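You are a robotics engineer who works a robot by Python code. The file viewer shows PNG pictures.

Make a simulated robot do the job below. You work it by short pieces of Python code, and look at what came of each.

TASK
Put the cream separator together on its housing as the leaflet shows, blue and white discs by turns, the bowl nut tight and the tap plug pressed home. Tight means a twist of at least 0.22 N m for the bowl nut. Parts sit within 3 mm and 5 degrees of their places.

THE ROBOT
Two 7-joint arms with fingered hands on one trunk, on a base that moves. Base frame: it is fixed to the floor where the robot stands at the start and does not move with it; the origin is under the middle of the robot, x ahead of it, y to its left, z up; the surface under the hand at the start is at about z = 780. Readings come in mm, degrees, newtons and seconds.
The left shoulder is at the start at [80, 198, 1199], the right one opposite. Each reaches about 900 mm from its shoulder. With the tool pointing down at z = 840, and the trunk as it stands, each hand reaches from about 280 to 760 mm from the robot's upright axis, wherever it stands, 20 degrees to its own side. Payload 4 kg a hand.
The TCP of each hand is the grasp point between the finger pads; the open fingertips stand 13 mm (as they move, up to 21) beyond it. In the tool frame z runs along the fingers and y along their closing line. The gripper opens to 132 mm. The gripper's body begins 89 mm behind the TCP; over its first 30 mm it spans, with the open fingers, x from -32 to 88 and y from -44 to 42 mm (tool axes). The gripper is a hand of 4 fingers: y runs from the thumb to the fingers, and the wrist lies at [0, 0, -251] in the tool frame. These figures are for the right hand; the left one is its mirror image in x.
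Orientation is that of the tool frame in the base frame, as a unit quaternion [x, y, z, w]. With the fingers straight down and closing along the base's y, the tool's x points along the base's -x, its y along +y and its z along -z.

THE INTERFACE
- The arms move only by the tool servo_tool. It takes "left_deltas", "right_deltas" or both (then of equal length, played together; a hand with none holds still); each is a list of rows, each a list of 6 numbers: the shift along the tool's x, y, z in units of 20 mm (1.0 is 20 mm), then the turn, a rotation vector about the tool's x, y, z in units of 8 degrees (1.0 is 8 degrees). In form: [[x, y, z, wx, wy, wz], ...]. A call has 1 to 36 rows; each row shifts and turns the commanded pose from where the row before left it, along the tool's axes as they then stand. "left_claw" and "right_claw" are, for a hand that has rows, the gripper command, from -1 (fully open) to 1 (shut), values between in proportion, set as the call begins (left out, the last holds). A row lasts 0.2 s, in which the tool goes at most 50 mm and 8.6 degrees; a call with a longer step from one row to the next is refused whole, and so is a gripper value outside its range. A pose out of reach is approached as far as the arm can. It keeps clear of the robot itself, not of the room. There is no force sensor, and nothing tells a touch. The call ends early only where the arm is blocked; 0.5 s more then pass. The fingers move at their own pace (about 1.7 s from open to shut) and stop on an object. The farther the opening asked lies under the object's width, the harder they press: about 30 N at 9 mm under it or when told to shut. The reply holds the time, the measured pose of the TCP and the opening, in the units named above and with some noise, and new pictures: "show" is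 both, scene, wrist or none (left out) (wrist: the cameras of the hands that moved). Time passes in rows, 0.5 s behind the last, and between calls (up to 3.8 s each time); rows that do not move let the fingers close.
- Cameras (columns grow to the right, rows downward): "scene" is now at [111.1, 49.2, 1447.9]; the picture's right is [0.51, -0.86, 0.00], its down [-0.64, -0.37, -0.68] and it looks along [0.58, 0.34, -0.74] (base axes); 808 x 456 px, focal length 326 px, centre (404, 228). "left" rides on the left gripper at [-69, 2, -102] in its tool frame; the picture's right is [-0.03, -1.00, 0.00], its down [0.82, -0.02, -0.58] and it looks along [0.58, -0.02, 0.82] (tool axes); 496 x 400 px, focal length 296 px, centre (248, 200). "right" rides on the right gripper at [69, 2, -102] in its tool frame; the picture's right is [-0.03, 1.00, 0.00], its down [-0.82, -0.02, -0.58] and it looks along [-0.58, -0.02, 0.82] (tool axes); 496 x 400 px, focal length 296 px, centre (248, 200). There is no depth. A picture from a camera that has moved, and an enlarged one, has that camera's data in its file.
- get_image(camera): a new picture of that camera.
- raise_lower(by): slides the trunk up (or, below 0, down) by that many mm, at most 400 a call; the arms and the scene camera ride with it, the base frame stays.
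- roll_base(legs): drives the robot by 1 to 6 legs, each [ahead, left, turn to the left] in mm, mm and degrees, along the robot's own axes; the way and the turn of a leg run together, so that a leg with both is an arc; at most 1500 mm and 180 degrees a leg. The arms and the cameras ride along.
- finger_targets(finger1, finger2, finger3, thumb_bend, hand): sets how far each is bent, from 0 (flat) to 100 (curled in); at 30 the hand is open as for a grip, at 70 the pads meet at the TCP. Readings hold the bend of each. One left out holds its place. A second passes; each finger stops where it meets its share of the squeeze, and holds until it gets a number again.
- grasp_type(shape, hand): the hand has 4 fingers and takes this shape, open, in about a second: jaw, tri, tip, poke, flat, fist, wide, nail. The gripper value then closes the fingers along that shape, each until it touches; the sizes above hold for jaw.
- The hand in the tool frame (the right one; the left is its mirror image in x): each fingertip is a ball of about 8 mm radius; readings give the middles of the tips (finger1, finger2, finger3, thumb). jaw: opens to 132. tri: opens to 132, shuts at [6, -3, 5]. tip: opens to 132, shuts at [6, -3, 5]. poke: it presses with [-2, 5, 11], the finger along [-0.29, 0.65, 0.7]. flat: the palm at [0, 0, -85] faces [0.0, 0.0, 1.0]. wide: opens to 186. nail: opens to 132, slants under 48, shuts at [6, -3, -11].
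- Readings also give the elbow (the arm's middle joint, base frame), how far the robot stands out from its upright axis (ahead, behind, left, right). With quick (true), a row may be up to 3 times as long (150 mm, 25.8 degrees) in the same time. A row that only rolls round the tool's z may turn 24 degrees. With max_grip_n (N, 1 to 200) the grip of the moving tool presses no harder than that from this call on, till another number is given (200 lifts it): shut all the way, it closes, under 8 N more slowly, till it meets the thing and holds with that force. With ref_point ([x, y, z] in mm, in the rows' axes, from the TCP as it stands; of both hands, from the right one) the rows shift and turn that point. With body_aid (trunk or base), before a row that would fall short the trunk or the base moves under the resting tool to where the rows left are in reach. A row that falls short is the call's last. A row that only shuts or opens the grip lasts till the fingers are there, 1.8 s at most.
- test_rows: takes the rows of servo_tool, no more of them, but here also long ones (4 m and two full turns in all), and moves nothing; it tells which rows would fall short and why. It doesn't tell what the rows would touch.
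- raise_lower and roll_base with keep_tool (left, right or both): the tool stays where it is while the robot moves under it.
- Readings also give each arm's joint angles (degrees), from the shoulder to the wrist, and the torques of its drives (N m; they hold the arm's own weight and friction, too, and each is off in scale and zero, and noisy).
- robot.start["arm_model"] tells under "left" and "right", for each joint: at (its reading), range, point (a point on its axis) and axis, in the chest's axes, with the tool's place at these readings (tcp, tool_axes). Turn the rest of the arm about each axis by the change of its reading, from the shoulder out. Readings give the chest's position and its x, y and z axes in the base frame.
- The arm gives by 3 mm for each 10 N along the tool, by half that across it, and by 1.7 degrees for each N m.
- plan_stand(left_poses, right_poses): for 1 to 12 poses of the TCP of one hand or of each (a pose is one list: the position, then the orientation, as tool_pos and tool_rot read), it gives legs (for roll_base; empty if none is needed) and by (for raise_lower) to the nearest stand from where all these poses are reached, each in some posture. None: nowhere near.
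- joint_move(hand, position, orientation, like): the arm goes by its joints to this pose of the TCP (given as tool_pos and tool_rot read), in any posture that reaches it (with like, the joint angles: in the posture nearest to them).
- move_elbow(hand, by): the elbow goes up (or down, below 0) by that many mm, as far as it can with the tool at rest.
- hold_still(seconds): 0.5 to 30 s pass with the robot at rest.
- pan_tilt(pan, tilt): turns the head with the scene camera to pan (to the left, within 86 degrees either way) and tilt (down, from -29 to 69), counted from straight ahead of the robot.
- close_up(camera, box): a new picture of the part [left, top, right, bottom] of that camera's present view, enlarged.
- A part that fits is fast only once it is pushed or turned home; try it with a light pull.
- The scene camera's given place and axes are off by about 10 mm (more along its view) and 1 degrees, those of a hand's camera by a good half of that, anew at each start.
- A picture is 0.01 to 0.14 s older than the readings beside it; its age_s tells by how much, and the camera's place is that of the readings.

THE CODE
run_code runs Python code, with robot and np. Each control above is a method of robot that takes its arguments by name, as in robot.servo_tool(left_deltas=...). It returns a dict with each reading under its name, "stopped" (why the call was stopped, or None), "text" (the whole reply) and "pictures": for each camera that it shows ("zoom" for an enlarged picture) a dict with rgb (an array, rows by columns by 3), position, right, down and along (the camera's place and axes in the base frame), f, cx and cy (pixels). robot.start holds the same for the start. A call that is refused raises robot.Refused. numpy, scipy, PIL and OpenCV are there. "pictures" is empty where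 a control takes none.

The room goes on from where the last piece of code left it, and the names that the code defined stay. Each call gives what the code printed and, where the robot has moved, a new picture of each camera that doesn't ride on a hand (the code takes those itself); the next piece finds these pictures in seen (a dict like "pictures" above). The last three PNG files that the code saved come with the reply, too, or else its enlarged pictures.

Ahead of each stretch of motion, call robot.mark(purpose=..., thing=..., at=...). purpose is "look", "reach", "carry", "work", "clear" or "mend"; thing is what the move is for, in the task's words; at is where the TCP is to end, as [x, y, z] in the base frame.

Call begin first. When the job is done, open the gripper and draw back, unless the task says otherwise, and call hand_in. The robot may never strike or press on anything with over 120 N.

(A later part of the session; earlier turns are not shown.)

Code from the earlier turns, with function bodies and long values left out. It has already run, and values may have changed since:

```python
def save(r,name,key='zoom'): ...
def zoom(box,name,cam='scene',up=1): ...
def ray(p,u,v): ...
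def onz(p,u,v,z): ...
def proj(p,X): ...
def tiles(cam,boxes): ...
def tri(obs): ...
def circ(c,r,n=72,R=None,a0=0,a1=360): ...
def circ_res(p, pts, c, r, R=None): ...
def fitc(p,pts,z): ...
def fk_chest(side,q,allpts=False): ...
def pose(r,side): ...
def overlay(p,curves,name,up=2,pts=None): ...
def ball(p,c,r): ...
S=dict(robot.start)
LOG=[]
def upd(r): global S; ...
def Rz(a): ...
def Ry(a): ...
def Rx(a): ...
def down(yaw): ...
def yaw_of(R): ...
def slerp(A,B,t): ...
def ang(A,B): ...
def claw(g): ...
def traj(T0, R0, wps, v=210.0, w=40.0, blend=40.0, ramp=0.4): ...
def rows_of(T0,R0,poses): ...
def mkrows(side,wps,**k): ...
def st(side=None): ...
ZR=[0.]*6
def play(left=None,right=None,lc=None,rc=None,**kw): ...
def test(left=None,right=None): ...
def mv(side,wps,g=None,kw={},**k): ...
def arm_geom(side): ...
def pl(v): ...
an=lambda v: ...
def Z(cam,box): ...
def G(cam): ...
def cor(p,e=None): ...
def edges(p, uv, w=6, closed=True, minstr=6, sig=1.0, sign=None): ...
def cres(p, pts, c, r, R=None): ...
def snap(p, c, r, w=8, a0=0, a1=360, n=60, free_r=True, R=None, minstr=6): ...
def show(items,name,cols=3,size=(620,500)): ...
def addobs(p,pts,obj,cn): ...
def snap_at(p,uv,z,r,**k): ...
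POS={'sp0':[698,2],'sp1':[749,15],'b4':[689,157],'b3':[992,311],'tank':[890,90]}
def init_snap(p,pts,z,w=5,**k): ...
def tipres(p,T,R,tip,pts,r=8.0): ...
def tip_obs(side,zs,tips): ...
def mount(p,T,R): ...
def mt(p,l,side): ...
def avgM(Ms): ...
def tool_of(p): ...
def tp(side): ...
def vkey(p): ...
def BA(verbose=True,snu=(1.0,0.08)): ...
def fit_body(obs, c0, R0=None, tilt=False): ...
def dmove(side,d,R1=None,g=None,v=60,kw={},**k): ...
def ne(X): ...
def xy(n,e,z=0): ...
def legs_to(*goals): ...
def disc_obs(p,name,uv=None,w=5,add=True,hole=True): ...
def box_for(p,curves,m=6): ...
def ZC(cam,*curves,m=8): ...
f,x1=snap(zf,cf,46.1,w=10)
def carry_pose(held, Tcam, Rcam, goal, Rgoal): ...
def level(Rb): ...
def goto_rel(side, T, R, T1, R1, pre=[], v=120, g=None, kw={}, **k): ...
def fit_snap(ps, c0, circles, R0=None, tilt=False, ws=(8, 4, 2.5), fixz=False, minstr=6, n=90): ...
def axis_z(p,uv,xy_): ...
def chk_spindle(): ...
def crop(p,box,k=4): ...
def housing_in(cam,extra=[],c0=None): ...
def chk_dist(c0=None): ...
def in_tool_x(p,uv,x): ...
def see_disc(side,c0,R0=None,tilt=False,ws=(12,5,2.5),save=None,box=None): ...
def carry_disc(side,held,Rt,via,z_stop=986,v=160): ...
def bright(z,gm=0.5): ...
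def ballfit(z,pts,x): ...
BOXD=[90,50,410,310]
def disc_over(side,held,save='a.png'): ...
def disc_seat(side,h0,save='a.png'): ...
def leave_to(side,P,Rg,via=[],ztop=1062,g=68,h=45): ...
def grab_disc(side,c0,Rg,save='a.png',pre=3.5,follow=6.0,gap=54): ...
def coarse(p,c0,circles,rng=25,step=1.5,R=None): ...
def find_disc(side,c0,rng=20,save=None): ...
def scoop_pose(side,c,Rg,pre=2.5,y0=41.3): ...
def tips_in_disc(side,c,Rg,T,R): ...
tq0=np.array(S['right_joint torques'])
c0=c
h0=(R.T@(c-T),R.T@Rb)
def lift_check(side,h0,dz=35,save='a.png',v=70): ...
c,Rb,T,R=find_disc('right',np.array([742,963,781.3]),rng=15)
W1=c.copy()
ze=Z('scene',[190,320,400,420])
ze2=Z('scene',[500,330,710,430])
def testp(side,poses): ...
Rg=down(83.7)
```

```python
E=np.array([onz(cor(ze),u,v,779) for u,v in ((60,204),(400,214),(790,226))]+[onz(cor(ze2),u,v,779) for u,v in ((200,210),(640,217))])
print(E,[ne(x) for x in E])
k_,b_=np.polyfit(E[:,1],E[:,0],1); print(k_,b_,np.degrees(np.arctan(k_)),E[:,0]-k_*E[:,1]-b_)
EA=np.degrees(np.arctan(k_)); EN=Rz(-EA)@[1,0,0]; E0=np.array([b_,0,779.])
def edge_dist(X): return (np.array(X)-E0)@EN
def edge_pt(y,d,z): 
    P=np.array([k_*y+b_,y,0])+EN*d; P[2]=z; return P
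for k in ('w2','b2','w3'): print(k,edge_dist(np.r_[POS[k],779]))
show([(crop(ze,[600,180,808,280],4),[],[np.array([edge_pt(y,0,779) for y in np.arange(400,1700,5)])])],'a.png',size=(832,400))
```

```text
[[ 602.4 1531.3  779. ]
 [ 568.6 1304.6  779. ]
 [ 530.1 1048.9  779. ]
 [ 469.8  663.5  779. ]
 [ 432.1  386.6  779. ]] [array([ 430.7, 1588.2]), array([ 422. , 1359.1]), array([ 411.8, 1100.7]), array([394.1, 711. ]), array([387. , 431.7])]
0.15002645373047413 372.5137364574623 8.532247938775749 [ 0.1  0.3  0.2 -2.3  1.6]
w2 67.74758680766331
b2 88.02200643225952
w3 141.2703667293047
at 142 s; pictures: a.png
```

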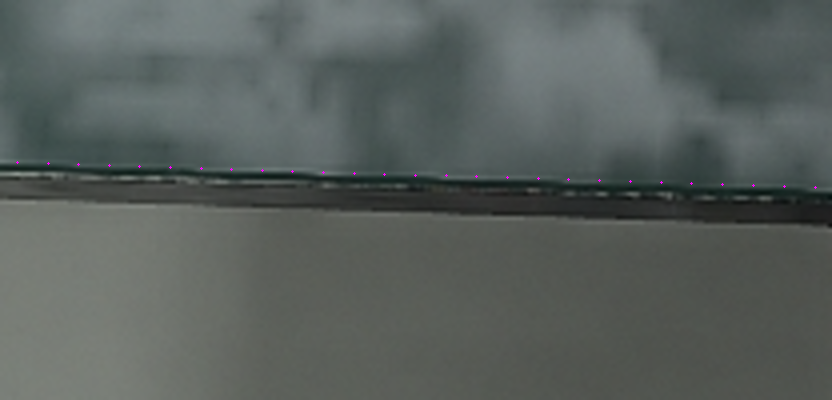

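```python
RE=down(90-EA)
robot.mark(purpose="mend", thing="white disc 1", at=list(edge_pt(1070,18,795)))
r=upd(robot.grasp_type(shape='jaw',hand='right'))
T,R=tp('right')
r=goto_rel('right',T,R,W1+[0,0,42],RE,v=100,g=62)
c,Rb,T,R=see_disc('right',W1); print(S['right_fingertips'])
def slide(side,c,T,R,path,Rg,v=130):
    zt=c[2]+13.6
    pre=[(c+[0,0,20],Rg,70),(np.r_[c[:2],zt],Rg,40)]
    Ts,Rs=pose(S,side); dT=Ts-T; dR=R.T@Rs
    p1=traj(Ts,Rs,[(w[0]+dT,w[1]@dR,w[2]) for w in pre],blend=3,ramp=0.3)
    p2=traj(*p1[-1],[(np.r_[w[0][:2],zt]+dT,(w[1] if w[1] is not None else Rg)@dR,v) for w in path],blend=45,ramp=0.5)
    return rows_of(Ts,Rs,p1+p2)
rows=slide('right',c,T,R,[(xy(540,1050),None),(edge_pt(1070,17.6,0),None)],RE); test(right=rows)
r=play(right=rows); st('right')
T,R=tp('right'); c,Rb,T,R=see_disc('right',T+R@[0,-2.4,13.6],ws=(10,5,2.5),box=BOXD,tilt=True); print('edge',edge_dist(c))
p=G('right'); show([(p,[],[np.array([edge_pt(y,0,779) for y in np.arange(900,1300,4)]),circ(c,38)])],'a.png',size=(992,800))
```

```text
disc [739.3 964.4 782.2] err 0.09 n 268 in tool [-0.1  0.4 42.2] tilt [0. 0.]
[[17.7, 39.0, 6.0], [-17.7, 37.9, 5.4], [-18.7, -39.4, 6.6], [18.8, -39.2, 5.4]]
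right 15 every row is in reach
right fingertips at the last pose, as now bent (base frame): [[509.0, 1058.0, 791.0], [515.0, 1093.0, 792.0], [591.0, 1082.0, 791.0], [586.0, 1045.0, 792.0]]
right [ 550.3 1070.3  797.1] yaw 81.6 tilt 0.1 gap 61.7 bend [51.0, 51.0, 51.0, 51.0] q [-55. -23.  36.  70. 149. 100.  27.] elb [ 352.  841. 1120.]
t 148.6 base [288.2, 1042.8, -6.4] chest z 1431.4 stopped None
disc [ 552.7 1067.8  781.8] err 0.55 n 36 in tool [ 2.  -2.4 13. ] tilt [-0.3 -0.7]
edge 19.80223853832428
at 149 s; pictures: scene, a.png
```

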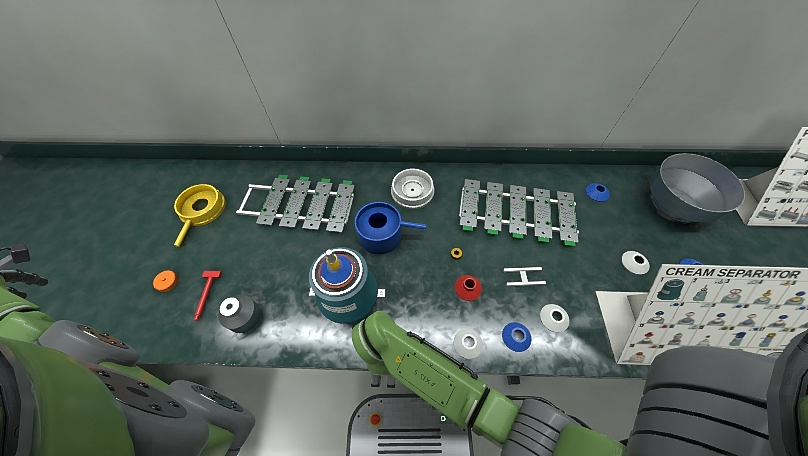

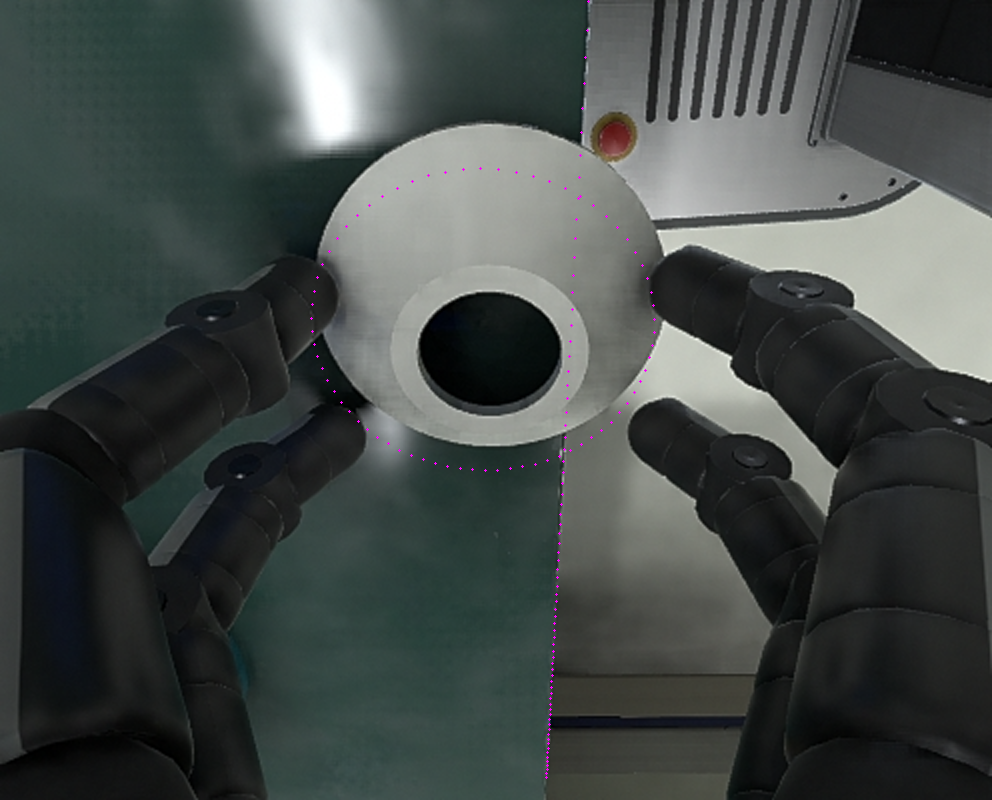

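```python
c,Rb,T,R=find_disc('right',T+R@[10,-1,13.6],rng=8); print('edge',edge_dist(c))
AE=16.5
def edge_grip_pose(c,Rg):
    R=Rg@Rx(AE); return c+Rg@[0,7.75,-6.75]-R@[0,0,5],R
T1,R1=edge_grip_pose(c,RE)
r=goto_rel('right',T,R,T1,R1,v=40,g=70,kw=dict(max_grip_n=12))
c,Rb,T,R=see_disc('right',c,ws=(10,5,2.5),box=BOXD,tilt=True,save='a.png'); print('edge',edge_dist(c)); print(tips_in_disc('right',c,RE,T,R))
```

```text
disc [ 549.7 1060.6  781.1] err 0.11 n 230 in tool [ 9.6 -0.5 13.8] tilt [0. 0.]
edge 17.874318687492316
disc [ 549.3 1059.8  780.7] err 0.09 n 246 in tool [ 0.  -5.2 13.8] tilt [-0.3  0. ]
edge 17.573271881463512
[[ 17.9  49.2   5.7]
 [-18.2  48.6   5.1]
 [-17.2 -34.  -17.8]
 [ 19.7 -34.2 -19.4]]
at 150 s; pictures: scene, a.png
```

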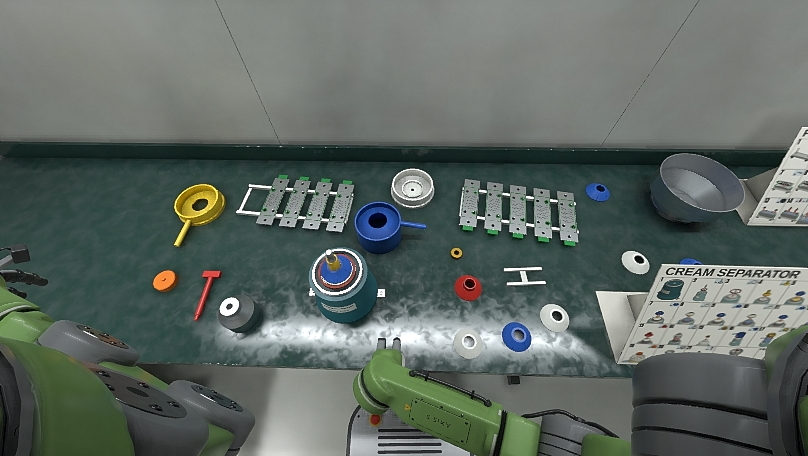

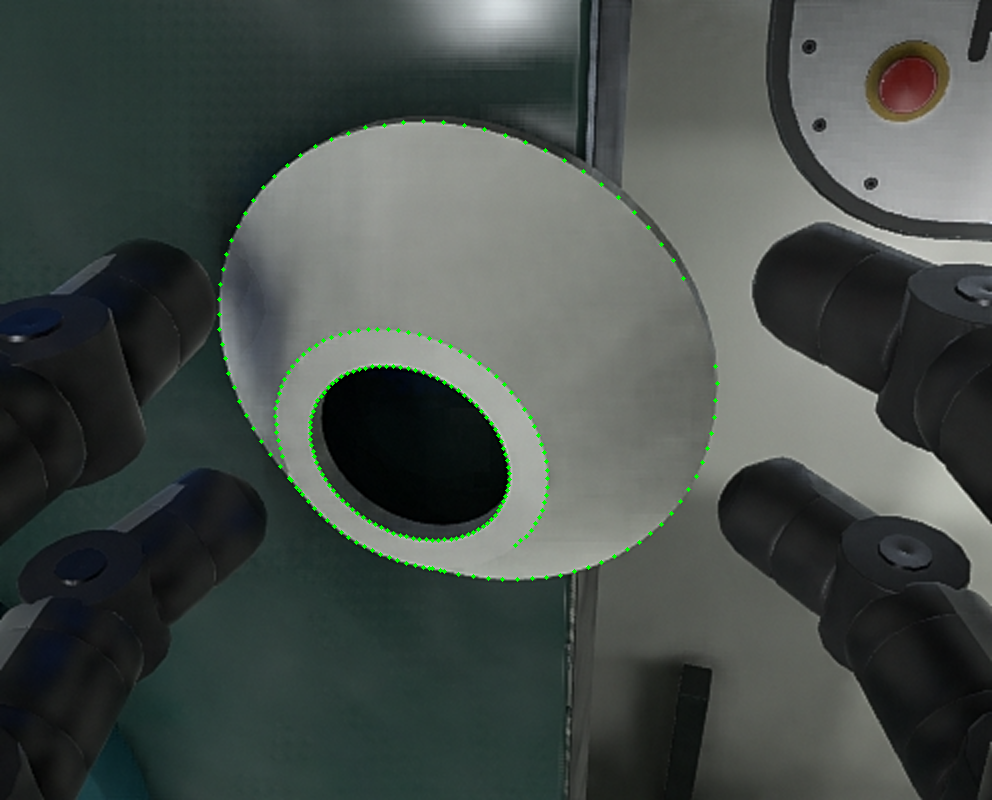

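```python
r=play(right=[ZR,ZR],rc=claw(40),max_grip_n=12); print(S['right_fingertips'],S['right_finger_gap'])
c,Rb,T,R=see_disc('right',c,ws=(12,5,2.5),box=BOXD,tilt=True); print(tips_in_disc('right',c,Rb@RE,T,R))
h0=(R.T@(c-T),R.T@Rb)
robot.mark(purpose="carry", thing="white disc 1 onto stack", at=[748,1164,962])
held,Rt,ok=lift_check('right',h0,dz=25)
```

```text
[[16.9, 31.2, 5.4], [-18.2, 30.5, 5.6], [-16.9, -31.7, 4.8], [18.7, -31.8, 5.5]] 48.5
disc [ 550.3 1058.9  782.8] err 0.11 n 224 in tool [ 0.9 -6.  14.5] tilt [1.2 0.2]
[[ 16.   38.2   2.8]
 [-19.1  37.4   2.4]
 [-17.6 -21.6 -17.2]
 [ 18.  -21.9 -16.2]]
disc [ 551.2 1061.8  805.2] err 0.44 n 19 in tool [-1.8 -7.2 17.1] tilt [1.7 0.2]
[[18.0, 27.3, 4.9], [-18.6, 26.9, 5.3], [-18.1, -26.9, 5.0], [19.5, -27.9, 5.6]] 38.4
slip [-2.7 -1.3  2.7] ok False
at 152 s; pictures: scene, a.png
```

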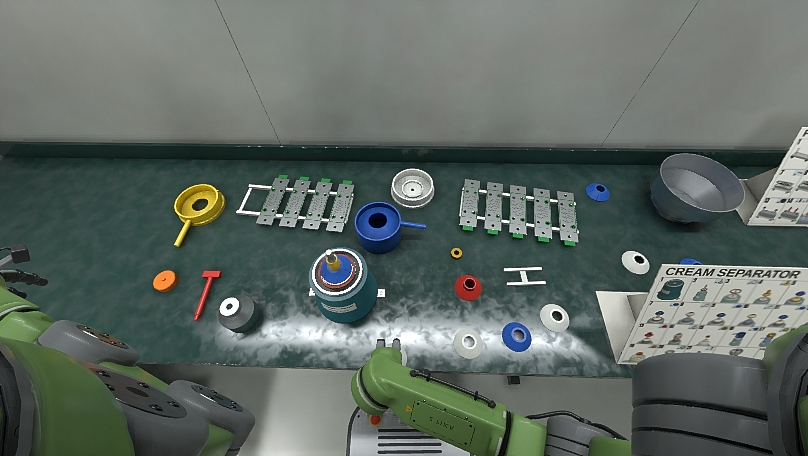

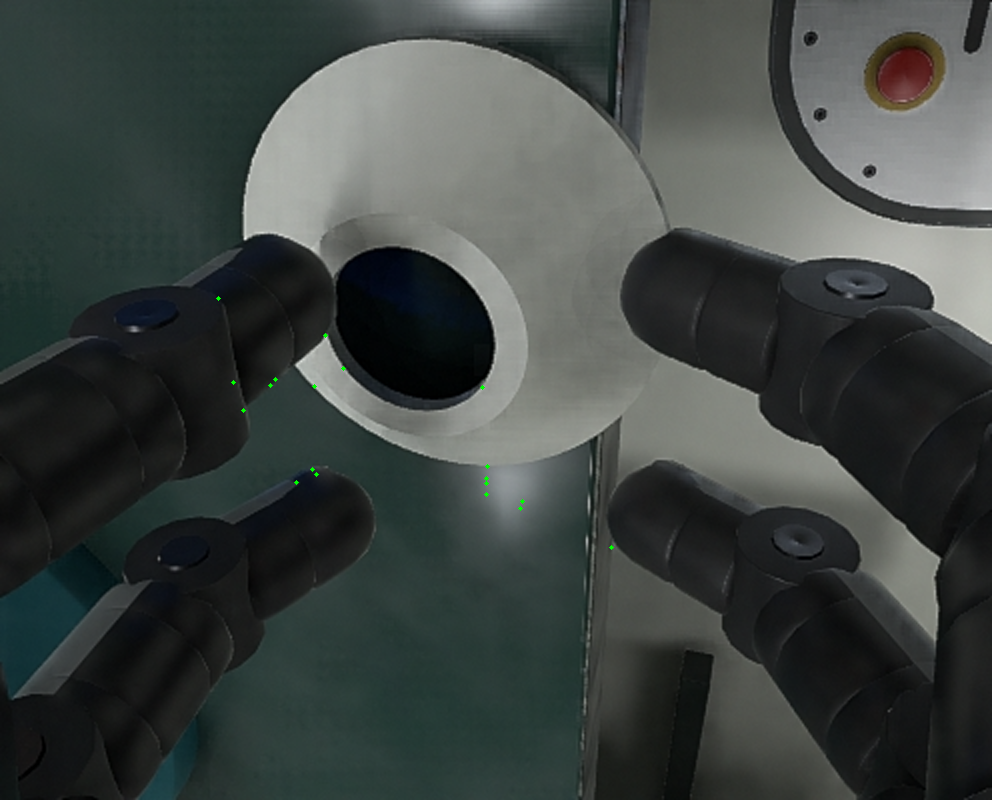

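```python
cprev=np.array([550.3,1058.9,781.2])
c,Rb,T,R=find_disc('right',cprev+RE@[10,-5,0],rng=15,save='a.png'); print('edge',edge_dist(c),'moved',RE.T@(c-cprev)); print(tips_in_disc('right',c,RE,T,R))
print([ (l['t'],l['right_finger_gap'],l['right_bend']) for l in LOG[-4:]])
```

```text
disc [ 556.4 1054.8  782.5] err 0.10 n 210 in tool [ 4.4 -6.9 40.7] tilt [0. 0.]
edge 25.397252556398897 moved [ 3.2 -6.7 -1.3]
[[ 13.7  42.8 -24.8]
 [-22.9  42.3 -24.6]
 [-22.4  -9.2 -40. ]
 [ 15.2 -10.3 -39.6]]
[(148.6, 61.7, [51.0, 51.0, 51.0, 51.0]), (149.9, 69.5, [49.0, 49.0, 49.0, 49.0]), (151.1, 48.5, [56.0, 56.0, 55.0, 55.0]), (152.4, 38.4, [59.0, 59.0, 59.0, 58.0])]
at 152 s; pictures: a.png
```

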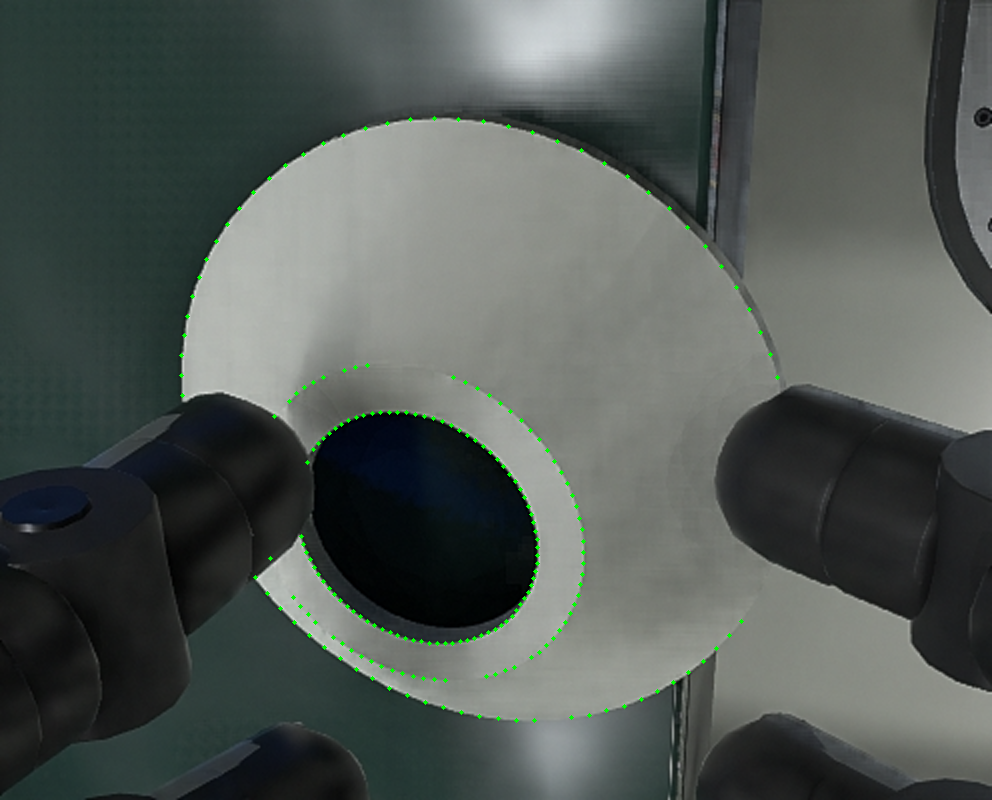

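```python
robot.mark(purpose="mend", thing="white disc 1", at=[*c[:2],780])
W1=c.copy()
r=upd(robot.grasp_type(shape='nail',hand='right'))
T,R=tp('right'); R1=RE@Rx(-3.7)
r=goto_rel('right',T,R,W1+[0,0,32]+RE@[0,-5,0],R1,v=30,w=15,g=52,kw=dict(max_grip_n=30))
print(S['right_fingertips'],S['right_finger_gap'])
r=play(right=[ZR]); print(S['right_fingertips'],S['right_finger_gap'])
r=upd(robot.finger_targets(finger1=40,finger2=40,hand='right')); print(S['right_fingertips'],S['right_bend'])
c,Rb,T,R=see_disc('right',W1,save='a.png',box=BOXD)
```

```text
[[18.0, 34.4, -7.8], [-18.4, 32.1, -8.0], [-17.1, -33.1, -7.3], [18.6, -34.3, -8.4]] 51.3
[[18.0, 34.4, -7.8], [-18.2, 34.2, -8.2], [-18.4, -33.6, -7.3], [18.6, -34.3, -8.4]] 51.4
[[17.7, 45.1, 1.5], [-17.9, 44.9, 2.4], [-18.4, -33.6, -7.3], [18.6, -34.3, -8.4]] [48.0, 48.0, 57.0, 40.0]
disc [ 557.3 1054.6  781.2] err 0.14 n 242 in tool [-0.   4.  31.9] tilt [0. 0.]
at 157 s; pictures: scene, a.png
```

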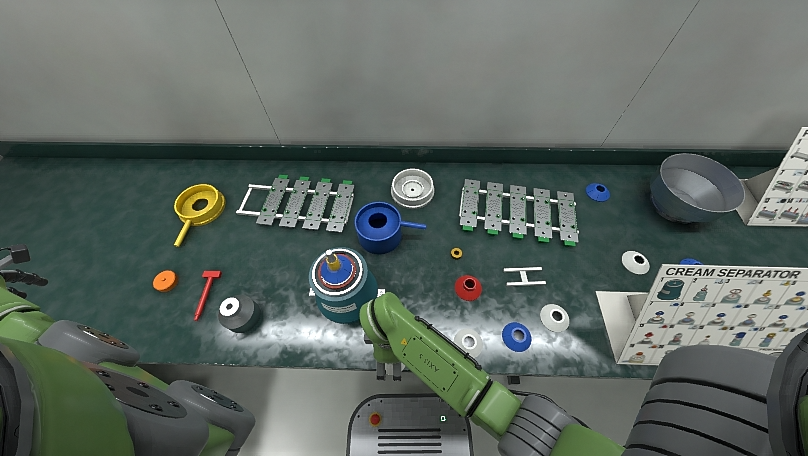

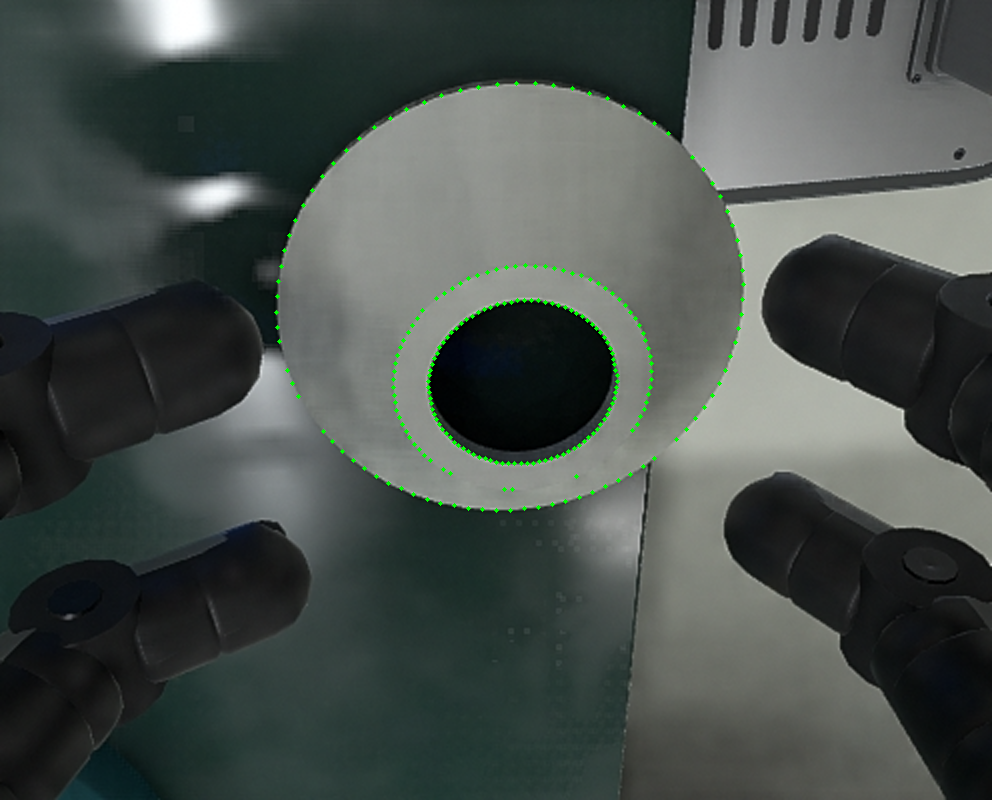

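```python
def nail_pose(side,c,Rg,tilt,far,pre=2.0,y0=41.0):
    R=Rg@Rx(tilt); f=np.array(S[side+'_fingertips'])[far].mean(0); f[0]=0
    return c+Rg@[0,np.sign(f[1])*y0,-5.8+pre]-R@f,R
tq0=np.array(S['right_joint torques'])
T1,R1=nail_pose('right',c,RE,-3.7,[2,3])
r=goto_rel('right',T,R,T1,R1,pre=[(T1+[0,0,20],R1,25)],v=35,blend=3,kw=dict(max_grip_n=10))
c,Rb,T,R=see_disc('right',c,ws=(8,4,2.5),save='a.png',box=BOXD); print(tips_in_disc('right',c,RE,T,R),np.array(S['right_joint torques'])-tq0,S['right_bend'])
```

```text
disc [ 556.2 1053.9  781.8] err 0.11 n 241 in tool [0.3 6.9 0.5] tilt [0. 0.]
[[ 17.   50.9   1.6]
 [-17.7  51.1   0.5]
 [-18.7 -40.9  -5.2]
 [ 19.5 -41.1  -6.8]] [-1.2 -0.3 -1.3 -0.7  0.1 -0.1 -0.2] [40.0, 40.0, 57.0, 42.0]
at 159 s; pictures: scene, a.png
```

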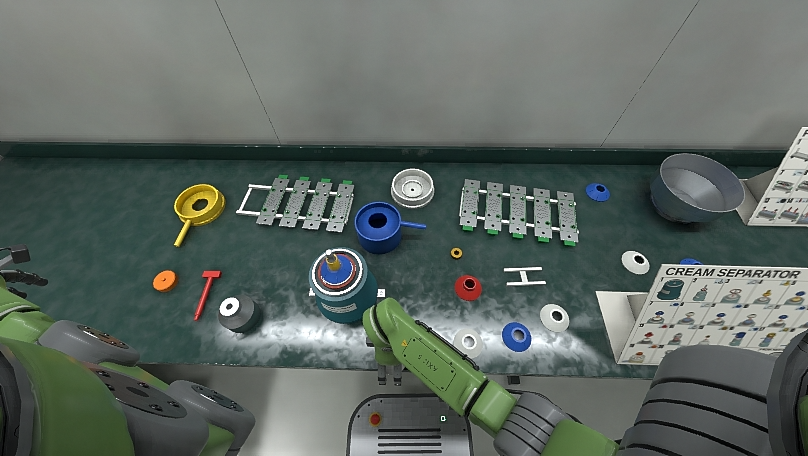

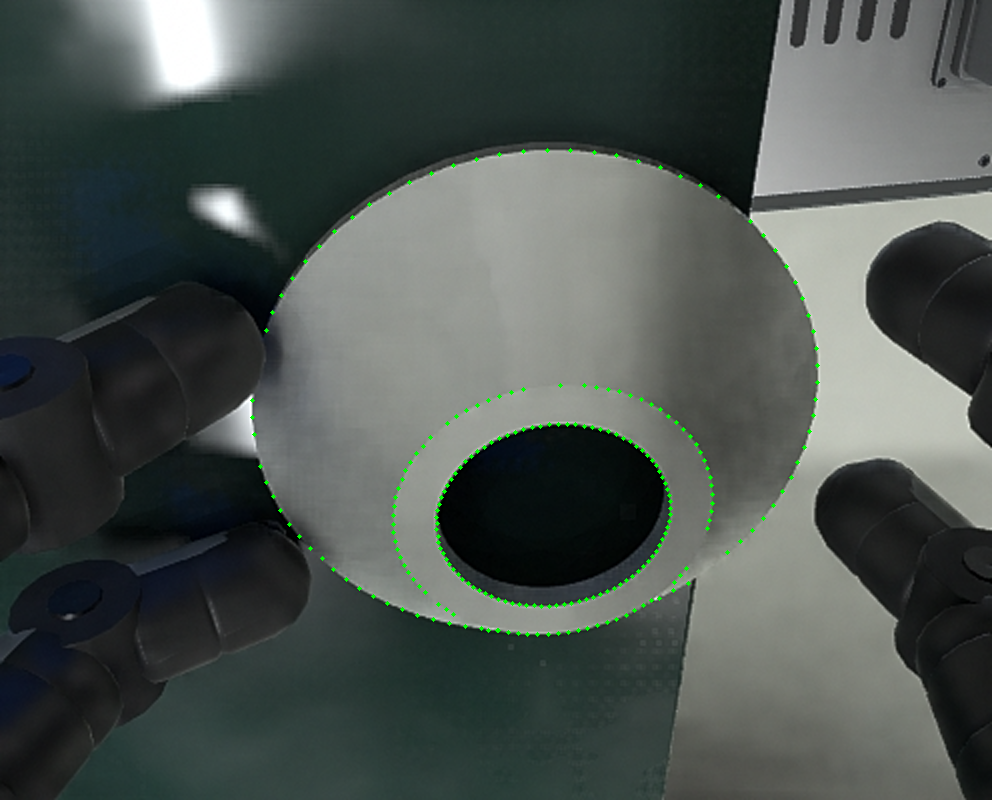

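```python
c0=c
r=upd(robot.finger_targets(finger1=50,finger2=50,hand='right')); print(S['right_fingertips'],S['right_bend'],S['right_finger_gap'])
c,Rb,T,R=see_disc('right',c+RE@[0,-2,0],ws=(12,5,2.5),save='a.png',box=BOXD,tilt=True); print(tips_in_disc('right',c,Rb@RE,T,R),np.array(S['right_joint torques'])-tq0,RE.T@(c-c0))
```

```text
[[17.9, 43.0, 5.1], [-19.0, 42.8, 4.9], [-18.4, -33.6, -7.3], [19.8, -33.7, -8.9]] [49.0, 49.0, 57.0, 40.0] 63.8
disc [ 560.  1052.9  782.4] err 0.11 n 229 in tool [ 0.8  3.1 -0.2] tilt [ 0.5 -0.1]
[[ 17.1  40.1   3.2]
 [-19.8  39.9   3.1]
 [-19.2 -37.1  -5.2]
 [ 19.  -37.2  -6.8]] [-1.2 -0.3 -1.8 -1.2  0.2  0.   0.1] [ 0.4 -3.9 -0.5]
at 161 s; pictures: scene, a.png
```

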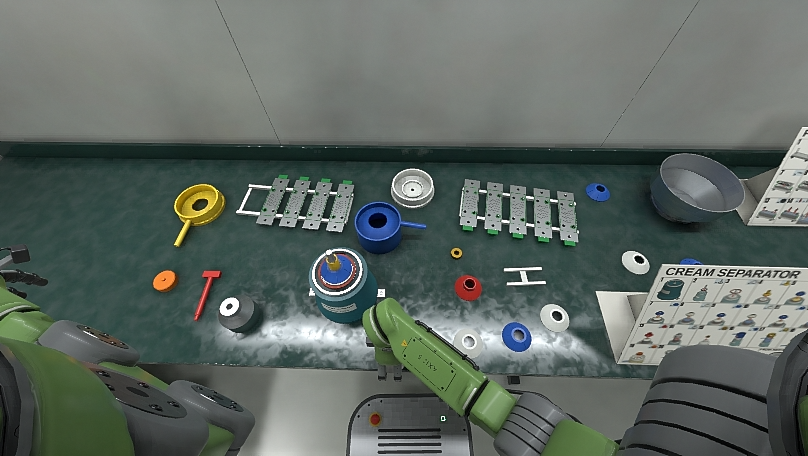

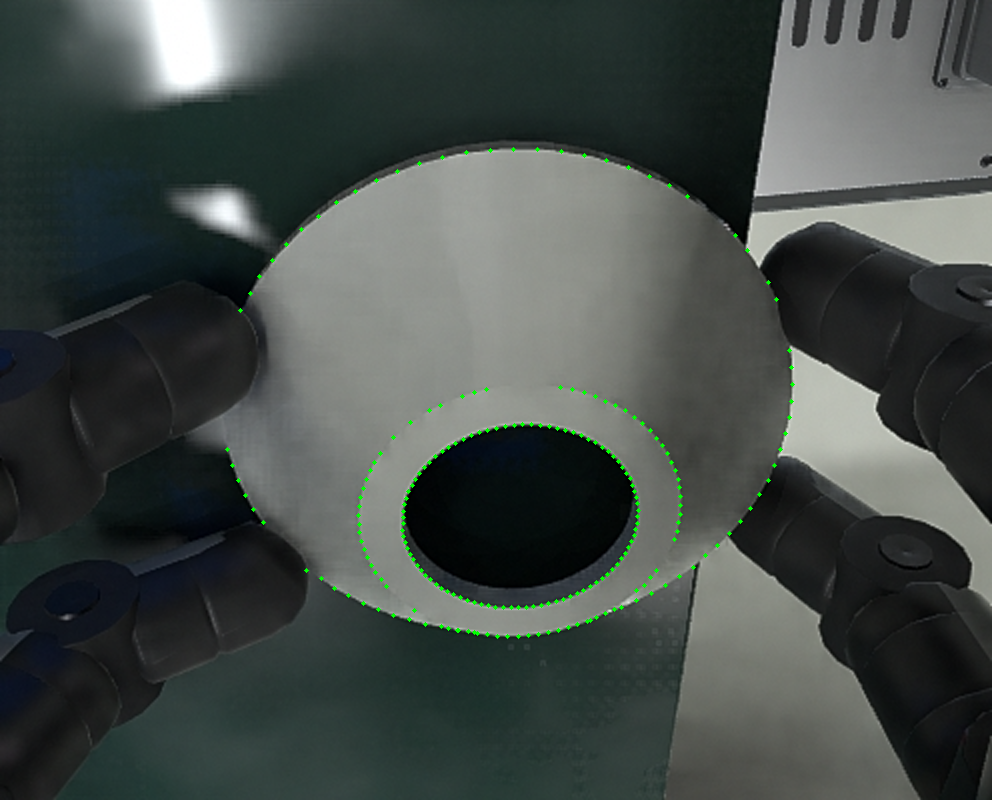

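```python
h0=(R.T@(c-T),R.T@Rb)
robot.mark(purpose="carry", thing="white disc 1 onto stack", at=[748,1164,950])
def lift_check(side,h0,wps=None,save='a.png',v=50):
    Ts,Rs=pose(S,side)
    r=mv(side,[(Ts+np.array(w),Rs,v) for w in wps],blend=5)
    T,R=tp(side); c,Rb,T,R=see_disc(side,T+R@h0[0],R0=R@h0[1],ws=(10,5,2.5),box=BOXD,tilt=True,save=save); print(S[side+'_fingertips'],S[side+'_finger_gap'])
    h=R.T@(c-T); ok=np.linalg.norm(h-h0[0])<1.5
    print('slip',h-h0[0],'ok',ok); print(tips_in_disc(side,c,Rb@down(yaw_of(R)),T,R)); return (h,R.T@Rb),level(Rb)@R,ok
held,Rt,ok=lift_check('right',h0,[[0,0,16],EN*15+[0,0,24]])
```

```text
disc [ 576.7 1051.2  803.1] err 0.08 n 230 in tool [ 1.   0.9 -0.1] tilt [ 2.7 -2.7]
[[18.2, 40.8, 5.4], [-17.7, 40.2, 6.4], [-18.0, -36.2, -8.7], [17.8, -35.1, -8.3]] 61.9
slip [ 0.2 -2.2  0.1] ok False
[[ 17.3  40.    4.3]
 [-18.5  39.3   6.7]
 [-19.2 -37.3  -7.3]
 [ 16.6 -36.1  -8.3]]
at 162 s; pictures: scene, a.png
```

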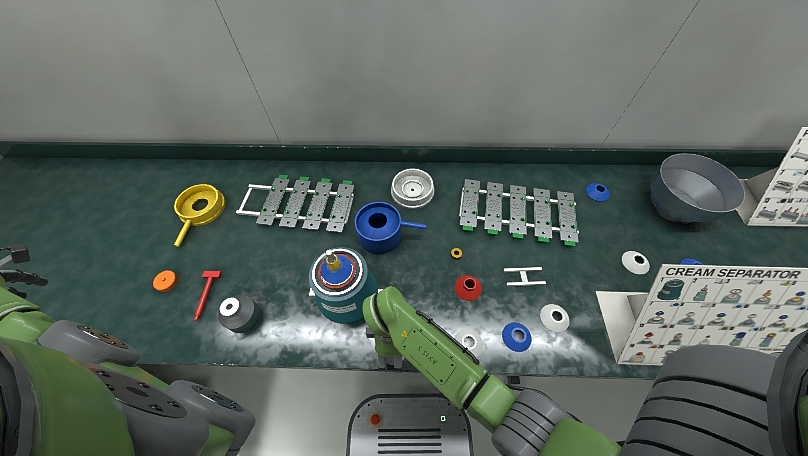

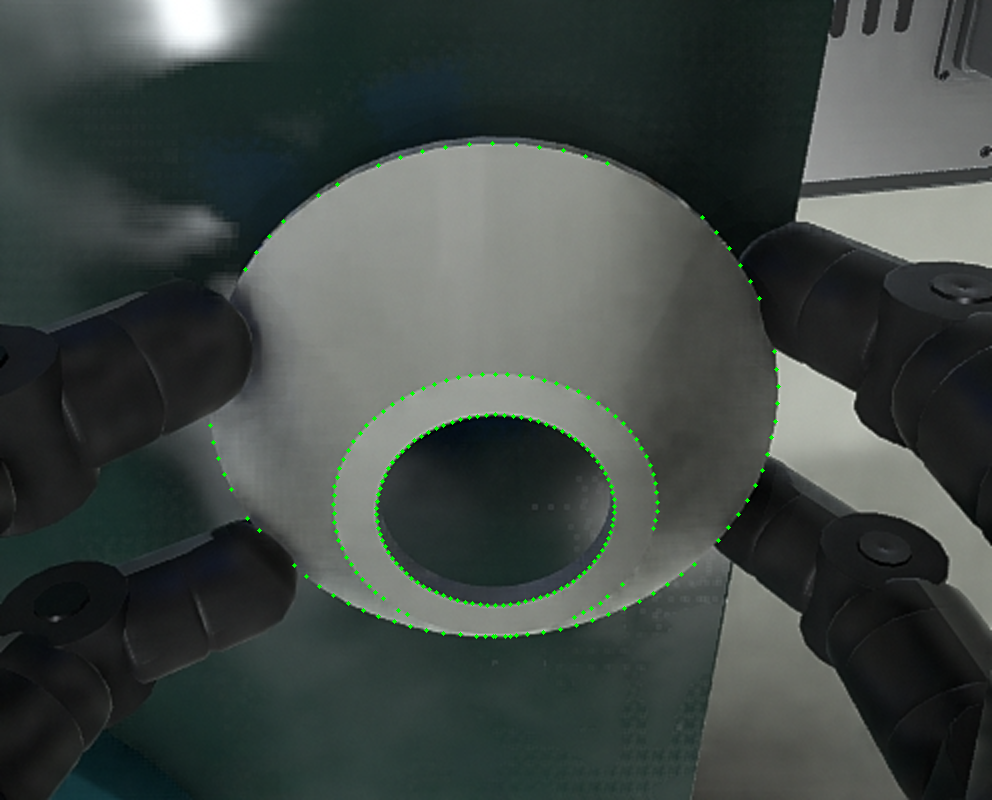

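```python
held,Rt,ok=lift_check('right',held,[[55,-20,45]],v=110)
```

```text
disc [ 632.7 1029.9  850.1] err 0.61 n 28 in tool [ 1.   1.2 -0.2] tilt [ 1.6 -2.2]
[[17.9, 42.1, 5.2], [-17.9, 41.1, 5.8], [-17.8, -33.5, -8.2], [19.3, -34.5, -7.6]] 62.3
slip [ 0.   0.3 -0. ] ok True
[[ 16.9  41.1   3.5]
 [-18.9  40.    5.2]
 [-19.  -35.   -6.3]
 [ 18.1 -35.9  -6.8]]
at 164 s; pictures: scene, a.png
```

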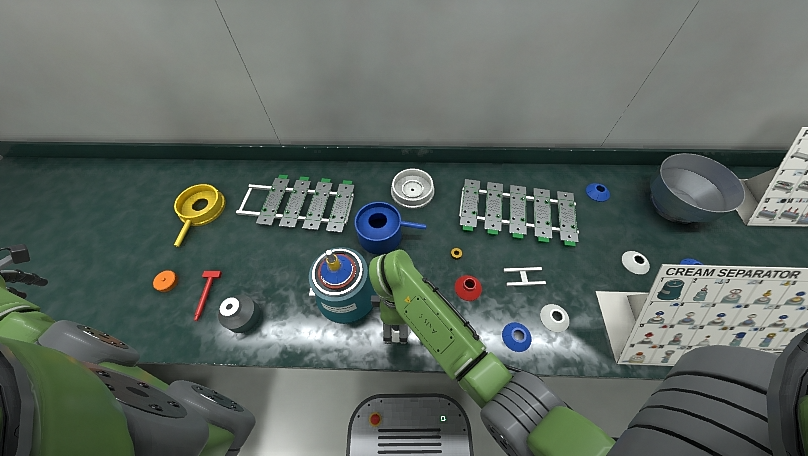

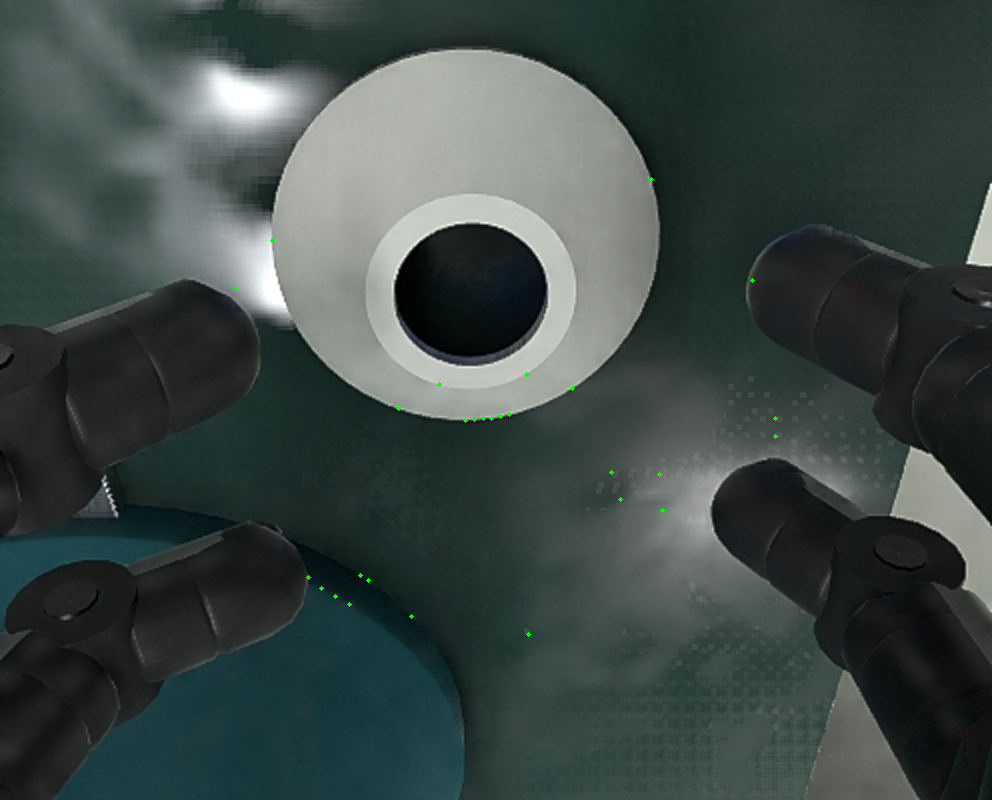

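```python
T,R=tp('right'); c,Rb,T,R=find_disc('right',np.r_[(T+R@[10,-5,0])[:2],781.3],rng=22); W1=c.copy(); print(edge_dist(c))
robot.mark(purpose="mend", thing="white disc 1", at=[*c[:2],793])
r=upd(robot.grasp_type(shape='jaw',hand='right'))
T,R=tp('right')
r=goto_rel('right',T,R,W1+[0,0,32],RE,v=35,g=64,kw=dict(max_grip_n=30))
c,Rb,T,R=see_disc('right',W1); print(S['right_fingertips'])
r=goto_rel('right',T,R,c+[0,0,11.7],RE,v=35)
c,Rb,T,R=see_disc('right',c,ws=(6,4,2.5),box=BOXD); print(tips_in_disc('right',c,RE,T,R))
for i in range(3):
    r=play(right=[ZR],rc=1.0 if i==0 else None,max_grip_n=2); print(S['t'],S['right_finger_gap'])
    c,Rb,T,R=see_disc('right',c,ws=(8,4,2.5),box=BOXD,tilt=True,save='a.png'); print(tips_in_disc('right',c,RE,T,R))
    if i and abs(LOG[-2]['right_finger_gap']-S['right_finger_gap'])<0.5: break
```

```text
disc [ 634.4 1033.2  782.7] err 0.27 n 245 in tool [-2.3 -4.5 67. ] tilt [0. 0.]
105.74541158278646
disc [ 634.5 1033.7  782. ] err 0.19 n 264 in tool [-0.3 -0.1 32.3] tilt [0. 0.]
[[17.9, 39.6, 4.8], [-17.6, 40.1, 5.5], [-17.6, -39.9, 5.8], [18.0, -40.1, 5.5]]
disc [ 632.7 1033.5  780.9] err 0.09 n 240 in tool [-0.  -0.  12.3] tilt [0. 0.]
[[ 18.   39.6  -7.5]
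 [-17.5  40.1  -6.7]
 [-17.6 -39.9  -6.5]
 [ 18.  -40.1  -6.9]]
169.4 54.3
disc [ 632.3 1033.6  781.1] err 0.08 n 234 in tool [-0.2  0.2 12.6] tilt [0.1 0.1]
[[ 18.4  35.6  -7.3]
 [-17.5  35.6  -7.4]
 [-18.1 -35.   -7.1]
 [ 18.8 -36.   -7.8]]
169.9 53.8
disc [ 632.9 1033.6  781. ] err 0.09 n 228 in tool [-0.2  0.2 12.7] tilt [-0.1 -0. ]
[[ 18.7  35.   -7.5]
 [-18.   35.7  -6.6]
 [-17.9 -34.6  -7.9]
 [ 18.1 -34.5  -6.3]]
170.2 53.8
disc [ 633.  1033.6  781. ] err 0.08 n 228 in tool [-0.2  0.2 12.8] tilt [-0.1 -0. ]
[[ 18.8  35.   -7.5]
 [-17.9  35.7  -6.7]
 [-17.8 -34.6  -8. ]
 [ 18.2 -34.5  -6.4]]
at 170 s; pictures: scene, a.png
```

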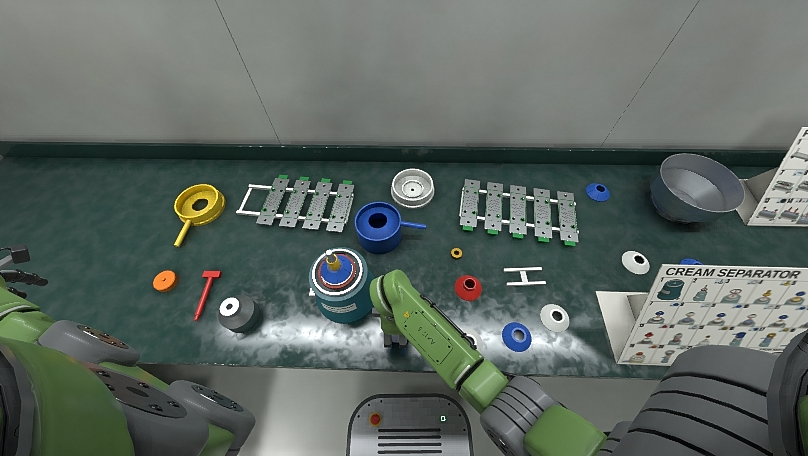

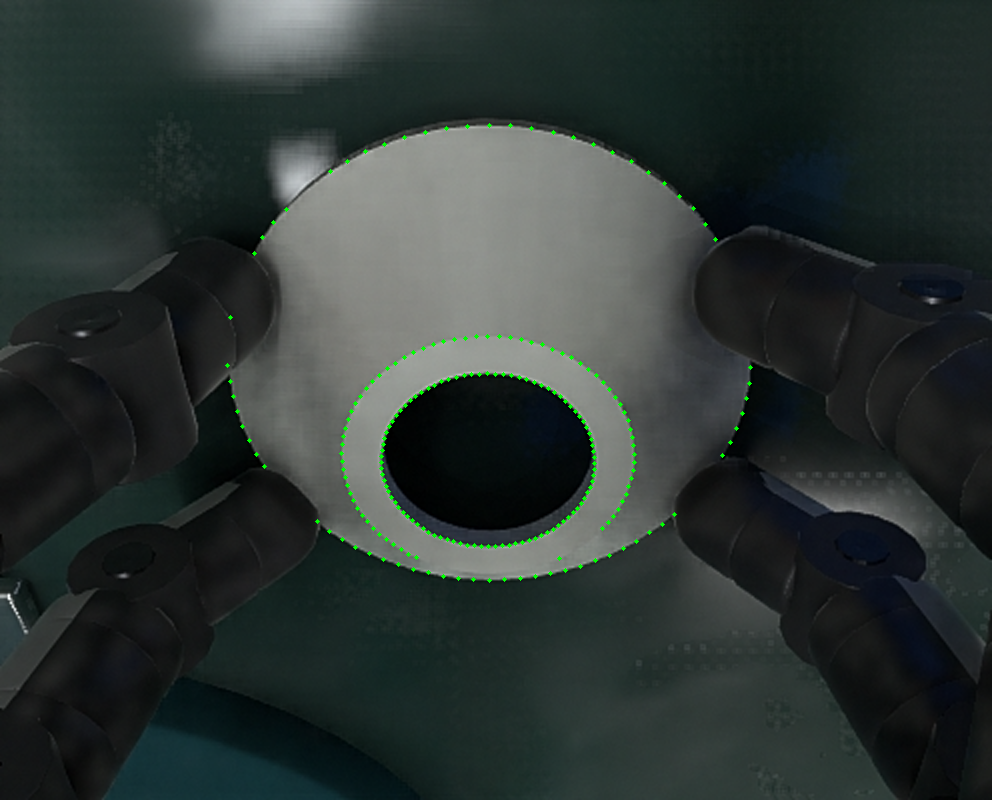

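```python
robot.mark(purpose='carry',thing='white disc',at=[633,1034,808])
c,Rb,T,R=see_disc('right',c,ws=(6,4,2.5),box=BOXD,tilt=True)
h0=(R.T@(c-T),R.T@Rb)
held,Rt,ok=lift_check('right',h0,wps=[[0,0,12]],v=20)
print(S['t'])
```

```text
disc [ 633.  1033.6  781. ] err 0.09 n 231 in tool [-0.2  0.2 12.8] tilt [-0.1 -0. ]
disc [ 632.1 1031.8  793. ] err 0.49 n 42 in tool [ 2.5  1.  12.1] tilt [1.5 2.3]
[[17.3, 26.5, 5.5], [-17.5, 25.4, 4.9], [-18.5, -23.3, 4.6], [17.7, -23.5, 5.9]] 31.4
slip [ 2.7  0.8 -0.6] ok False
[[ 15.1  25.7  -5.4]
 [-19.7  24.6  -7.5]
 [-20.7 -24.1  -9. ]
 [ 15.4 -24.3  -6.2]]
171.9
at 172 s; pictures: scene, a.png
```

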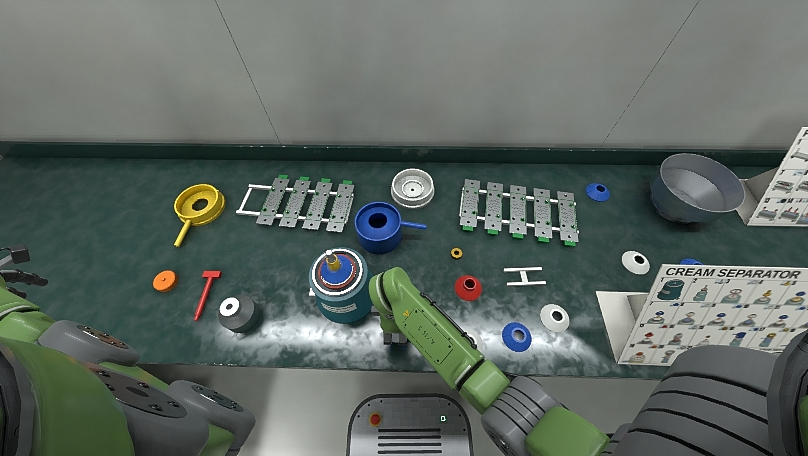

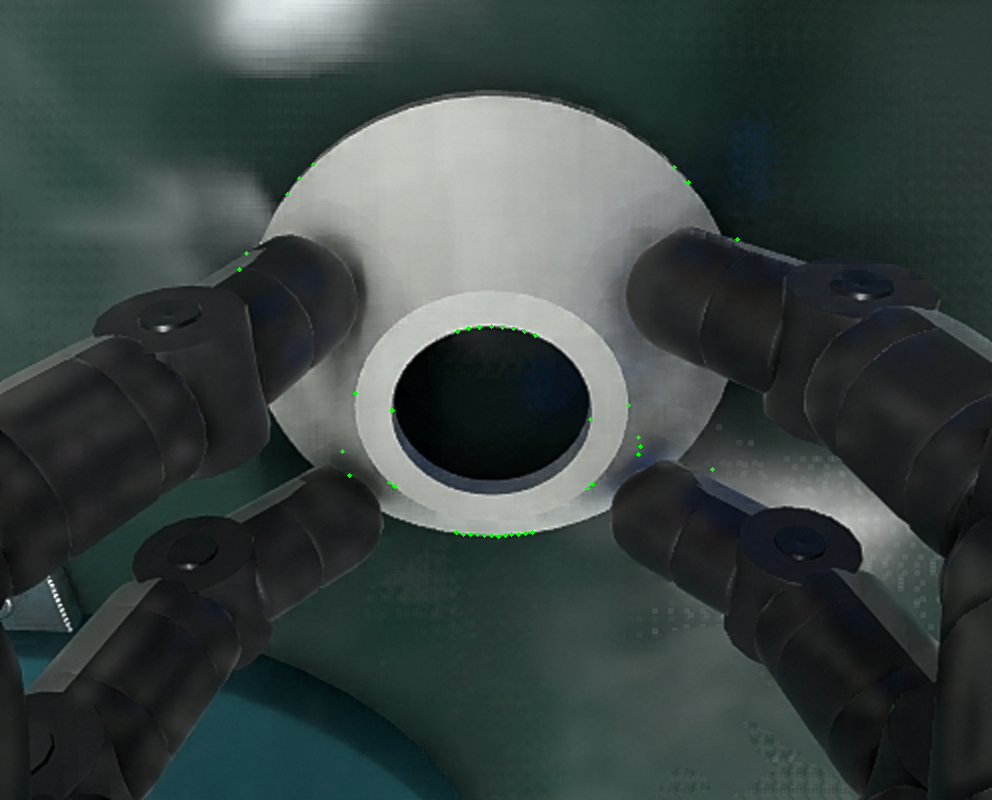

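```python
r=robot.get_image(camera='right'); print({k:r[k] for k in r if k.startswith('right_') and 'finger' in k}, r['t'])
upd(r) if 'right_tool_pos' in r else None
c,Rb,T,R=see_disc('right',np.array([633,1033.6,781.]),ws=(6,4,2.5),box=BOXD,tilt=True,save='a.png')
f=tips_in_disc('right',c,down(81.5),T,R); print(f)
for p in f: print((np.hypot(p[0],p[1])-p[2]-38)/2**.5)
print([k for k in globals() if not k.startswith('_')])
print(robot.start['text'][:3000])
```

```text
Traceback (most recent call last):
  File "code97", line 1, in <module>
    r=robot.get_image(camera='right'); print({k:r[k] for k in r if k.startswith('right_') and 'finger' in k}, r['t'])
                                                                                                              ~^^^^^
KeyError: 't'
at 172 s; pictures: none, as the robot has not moved
```

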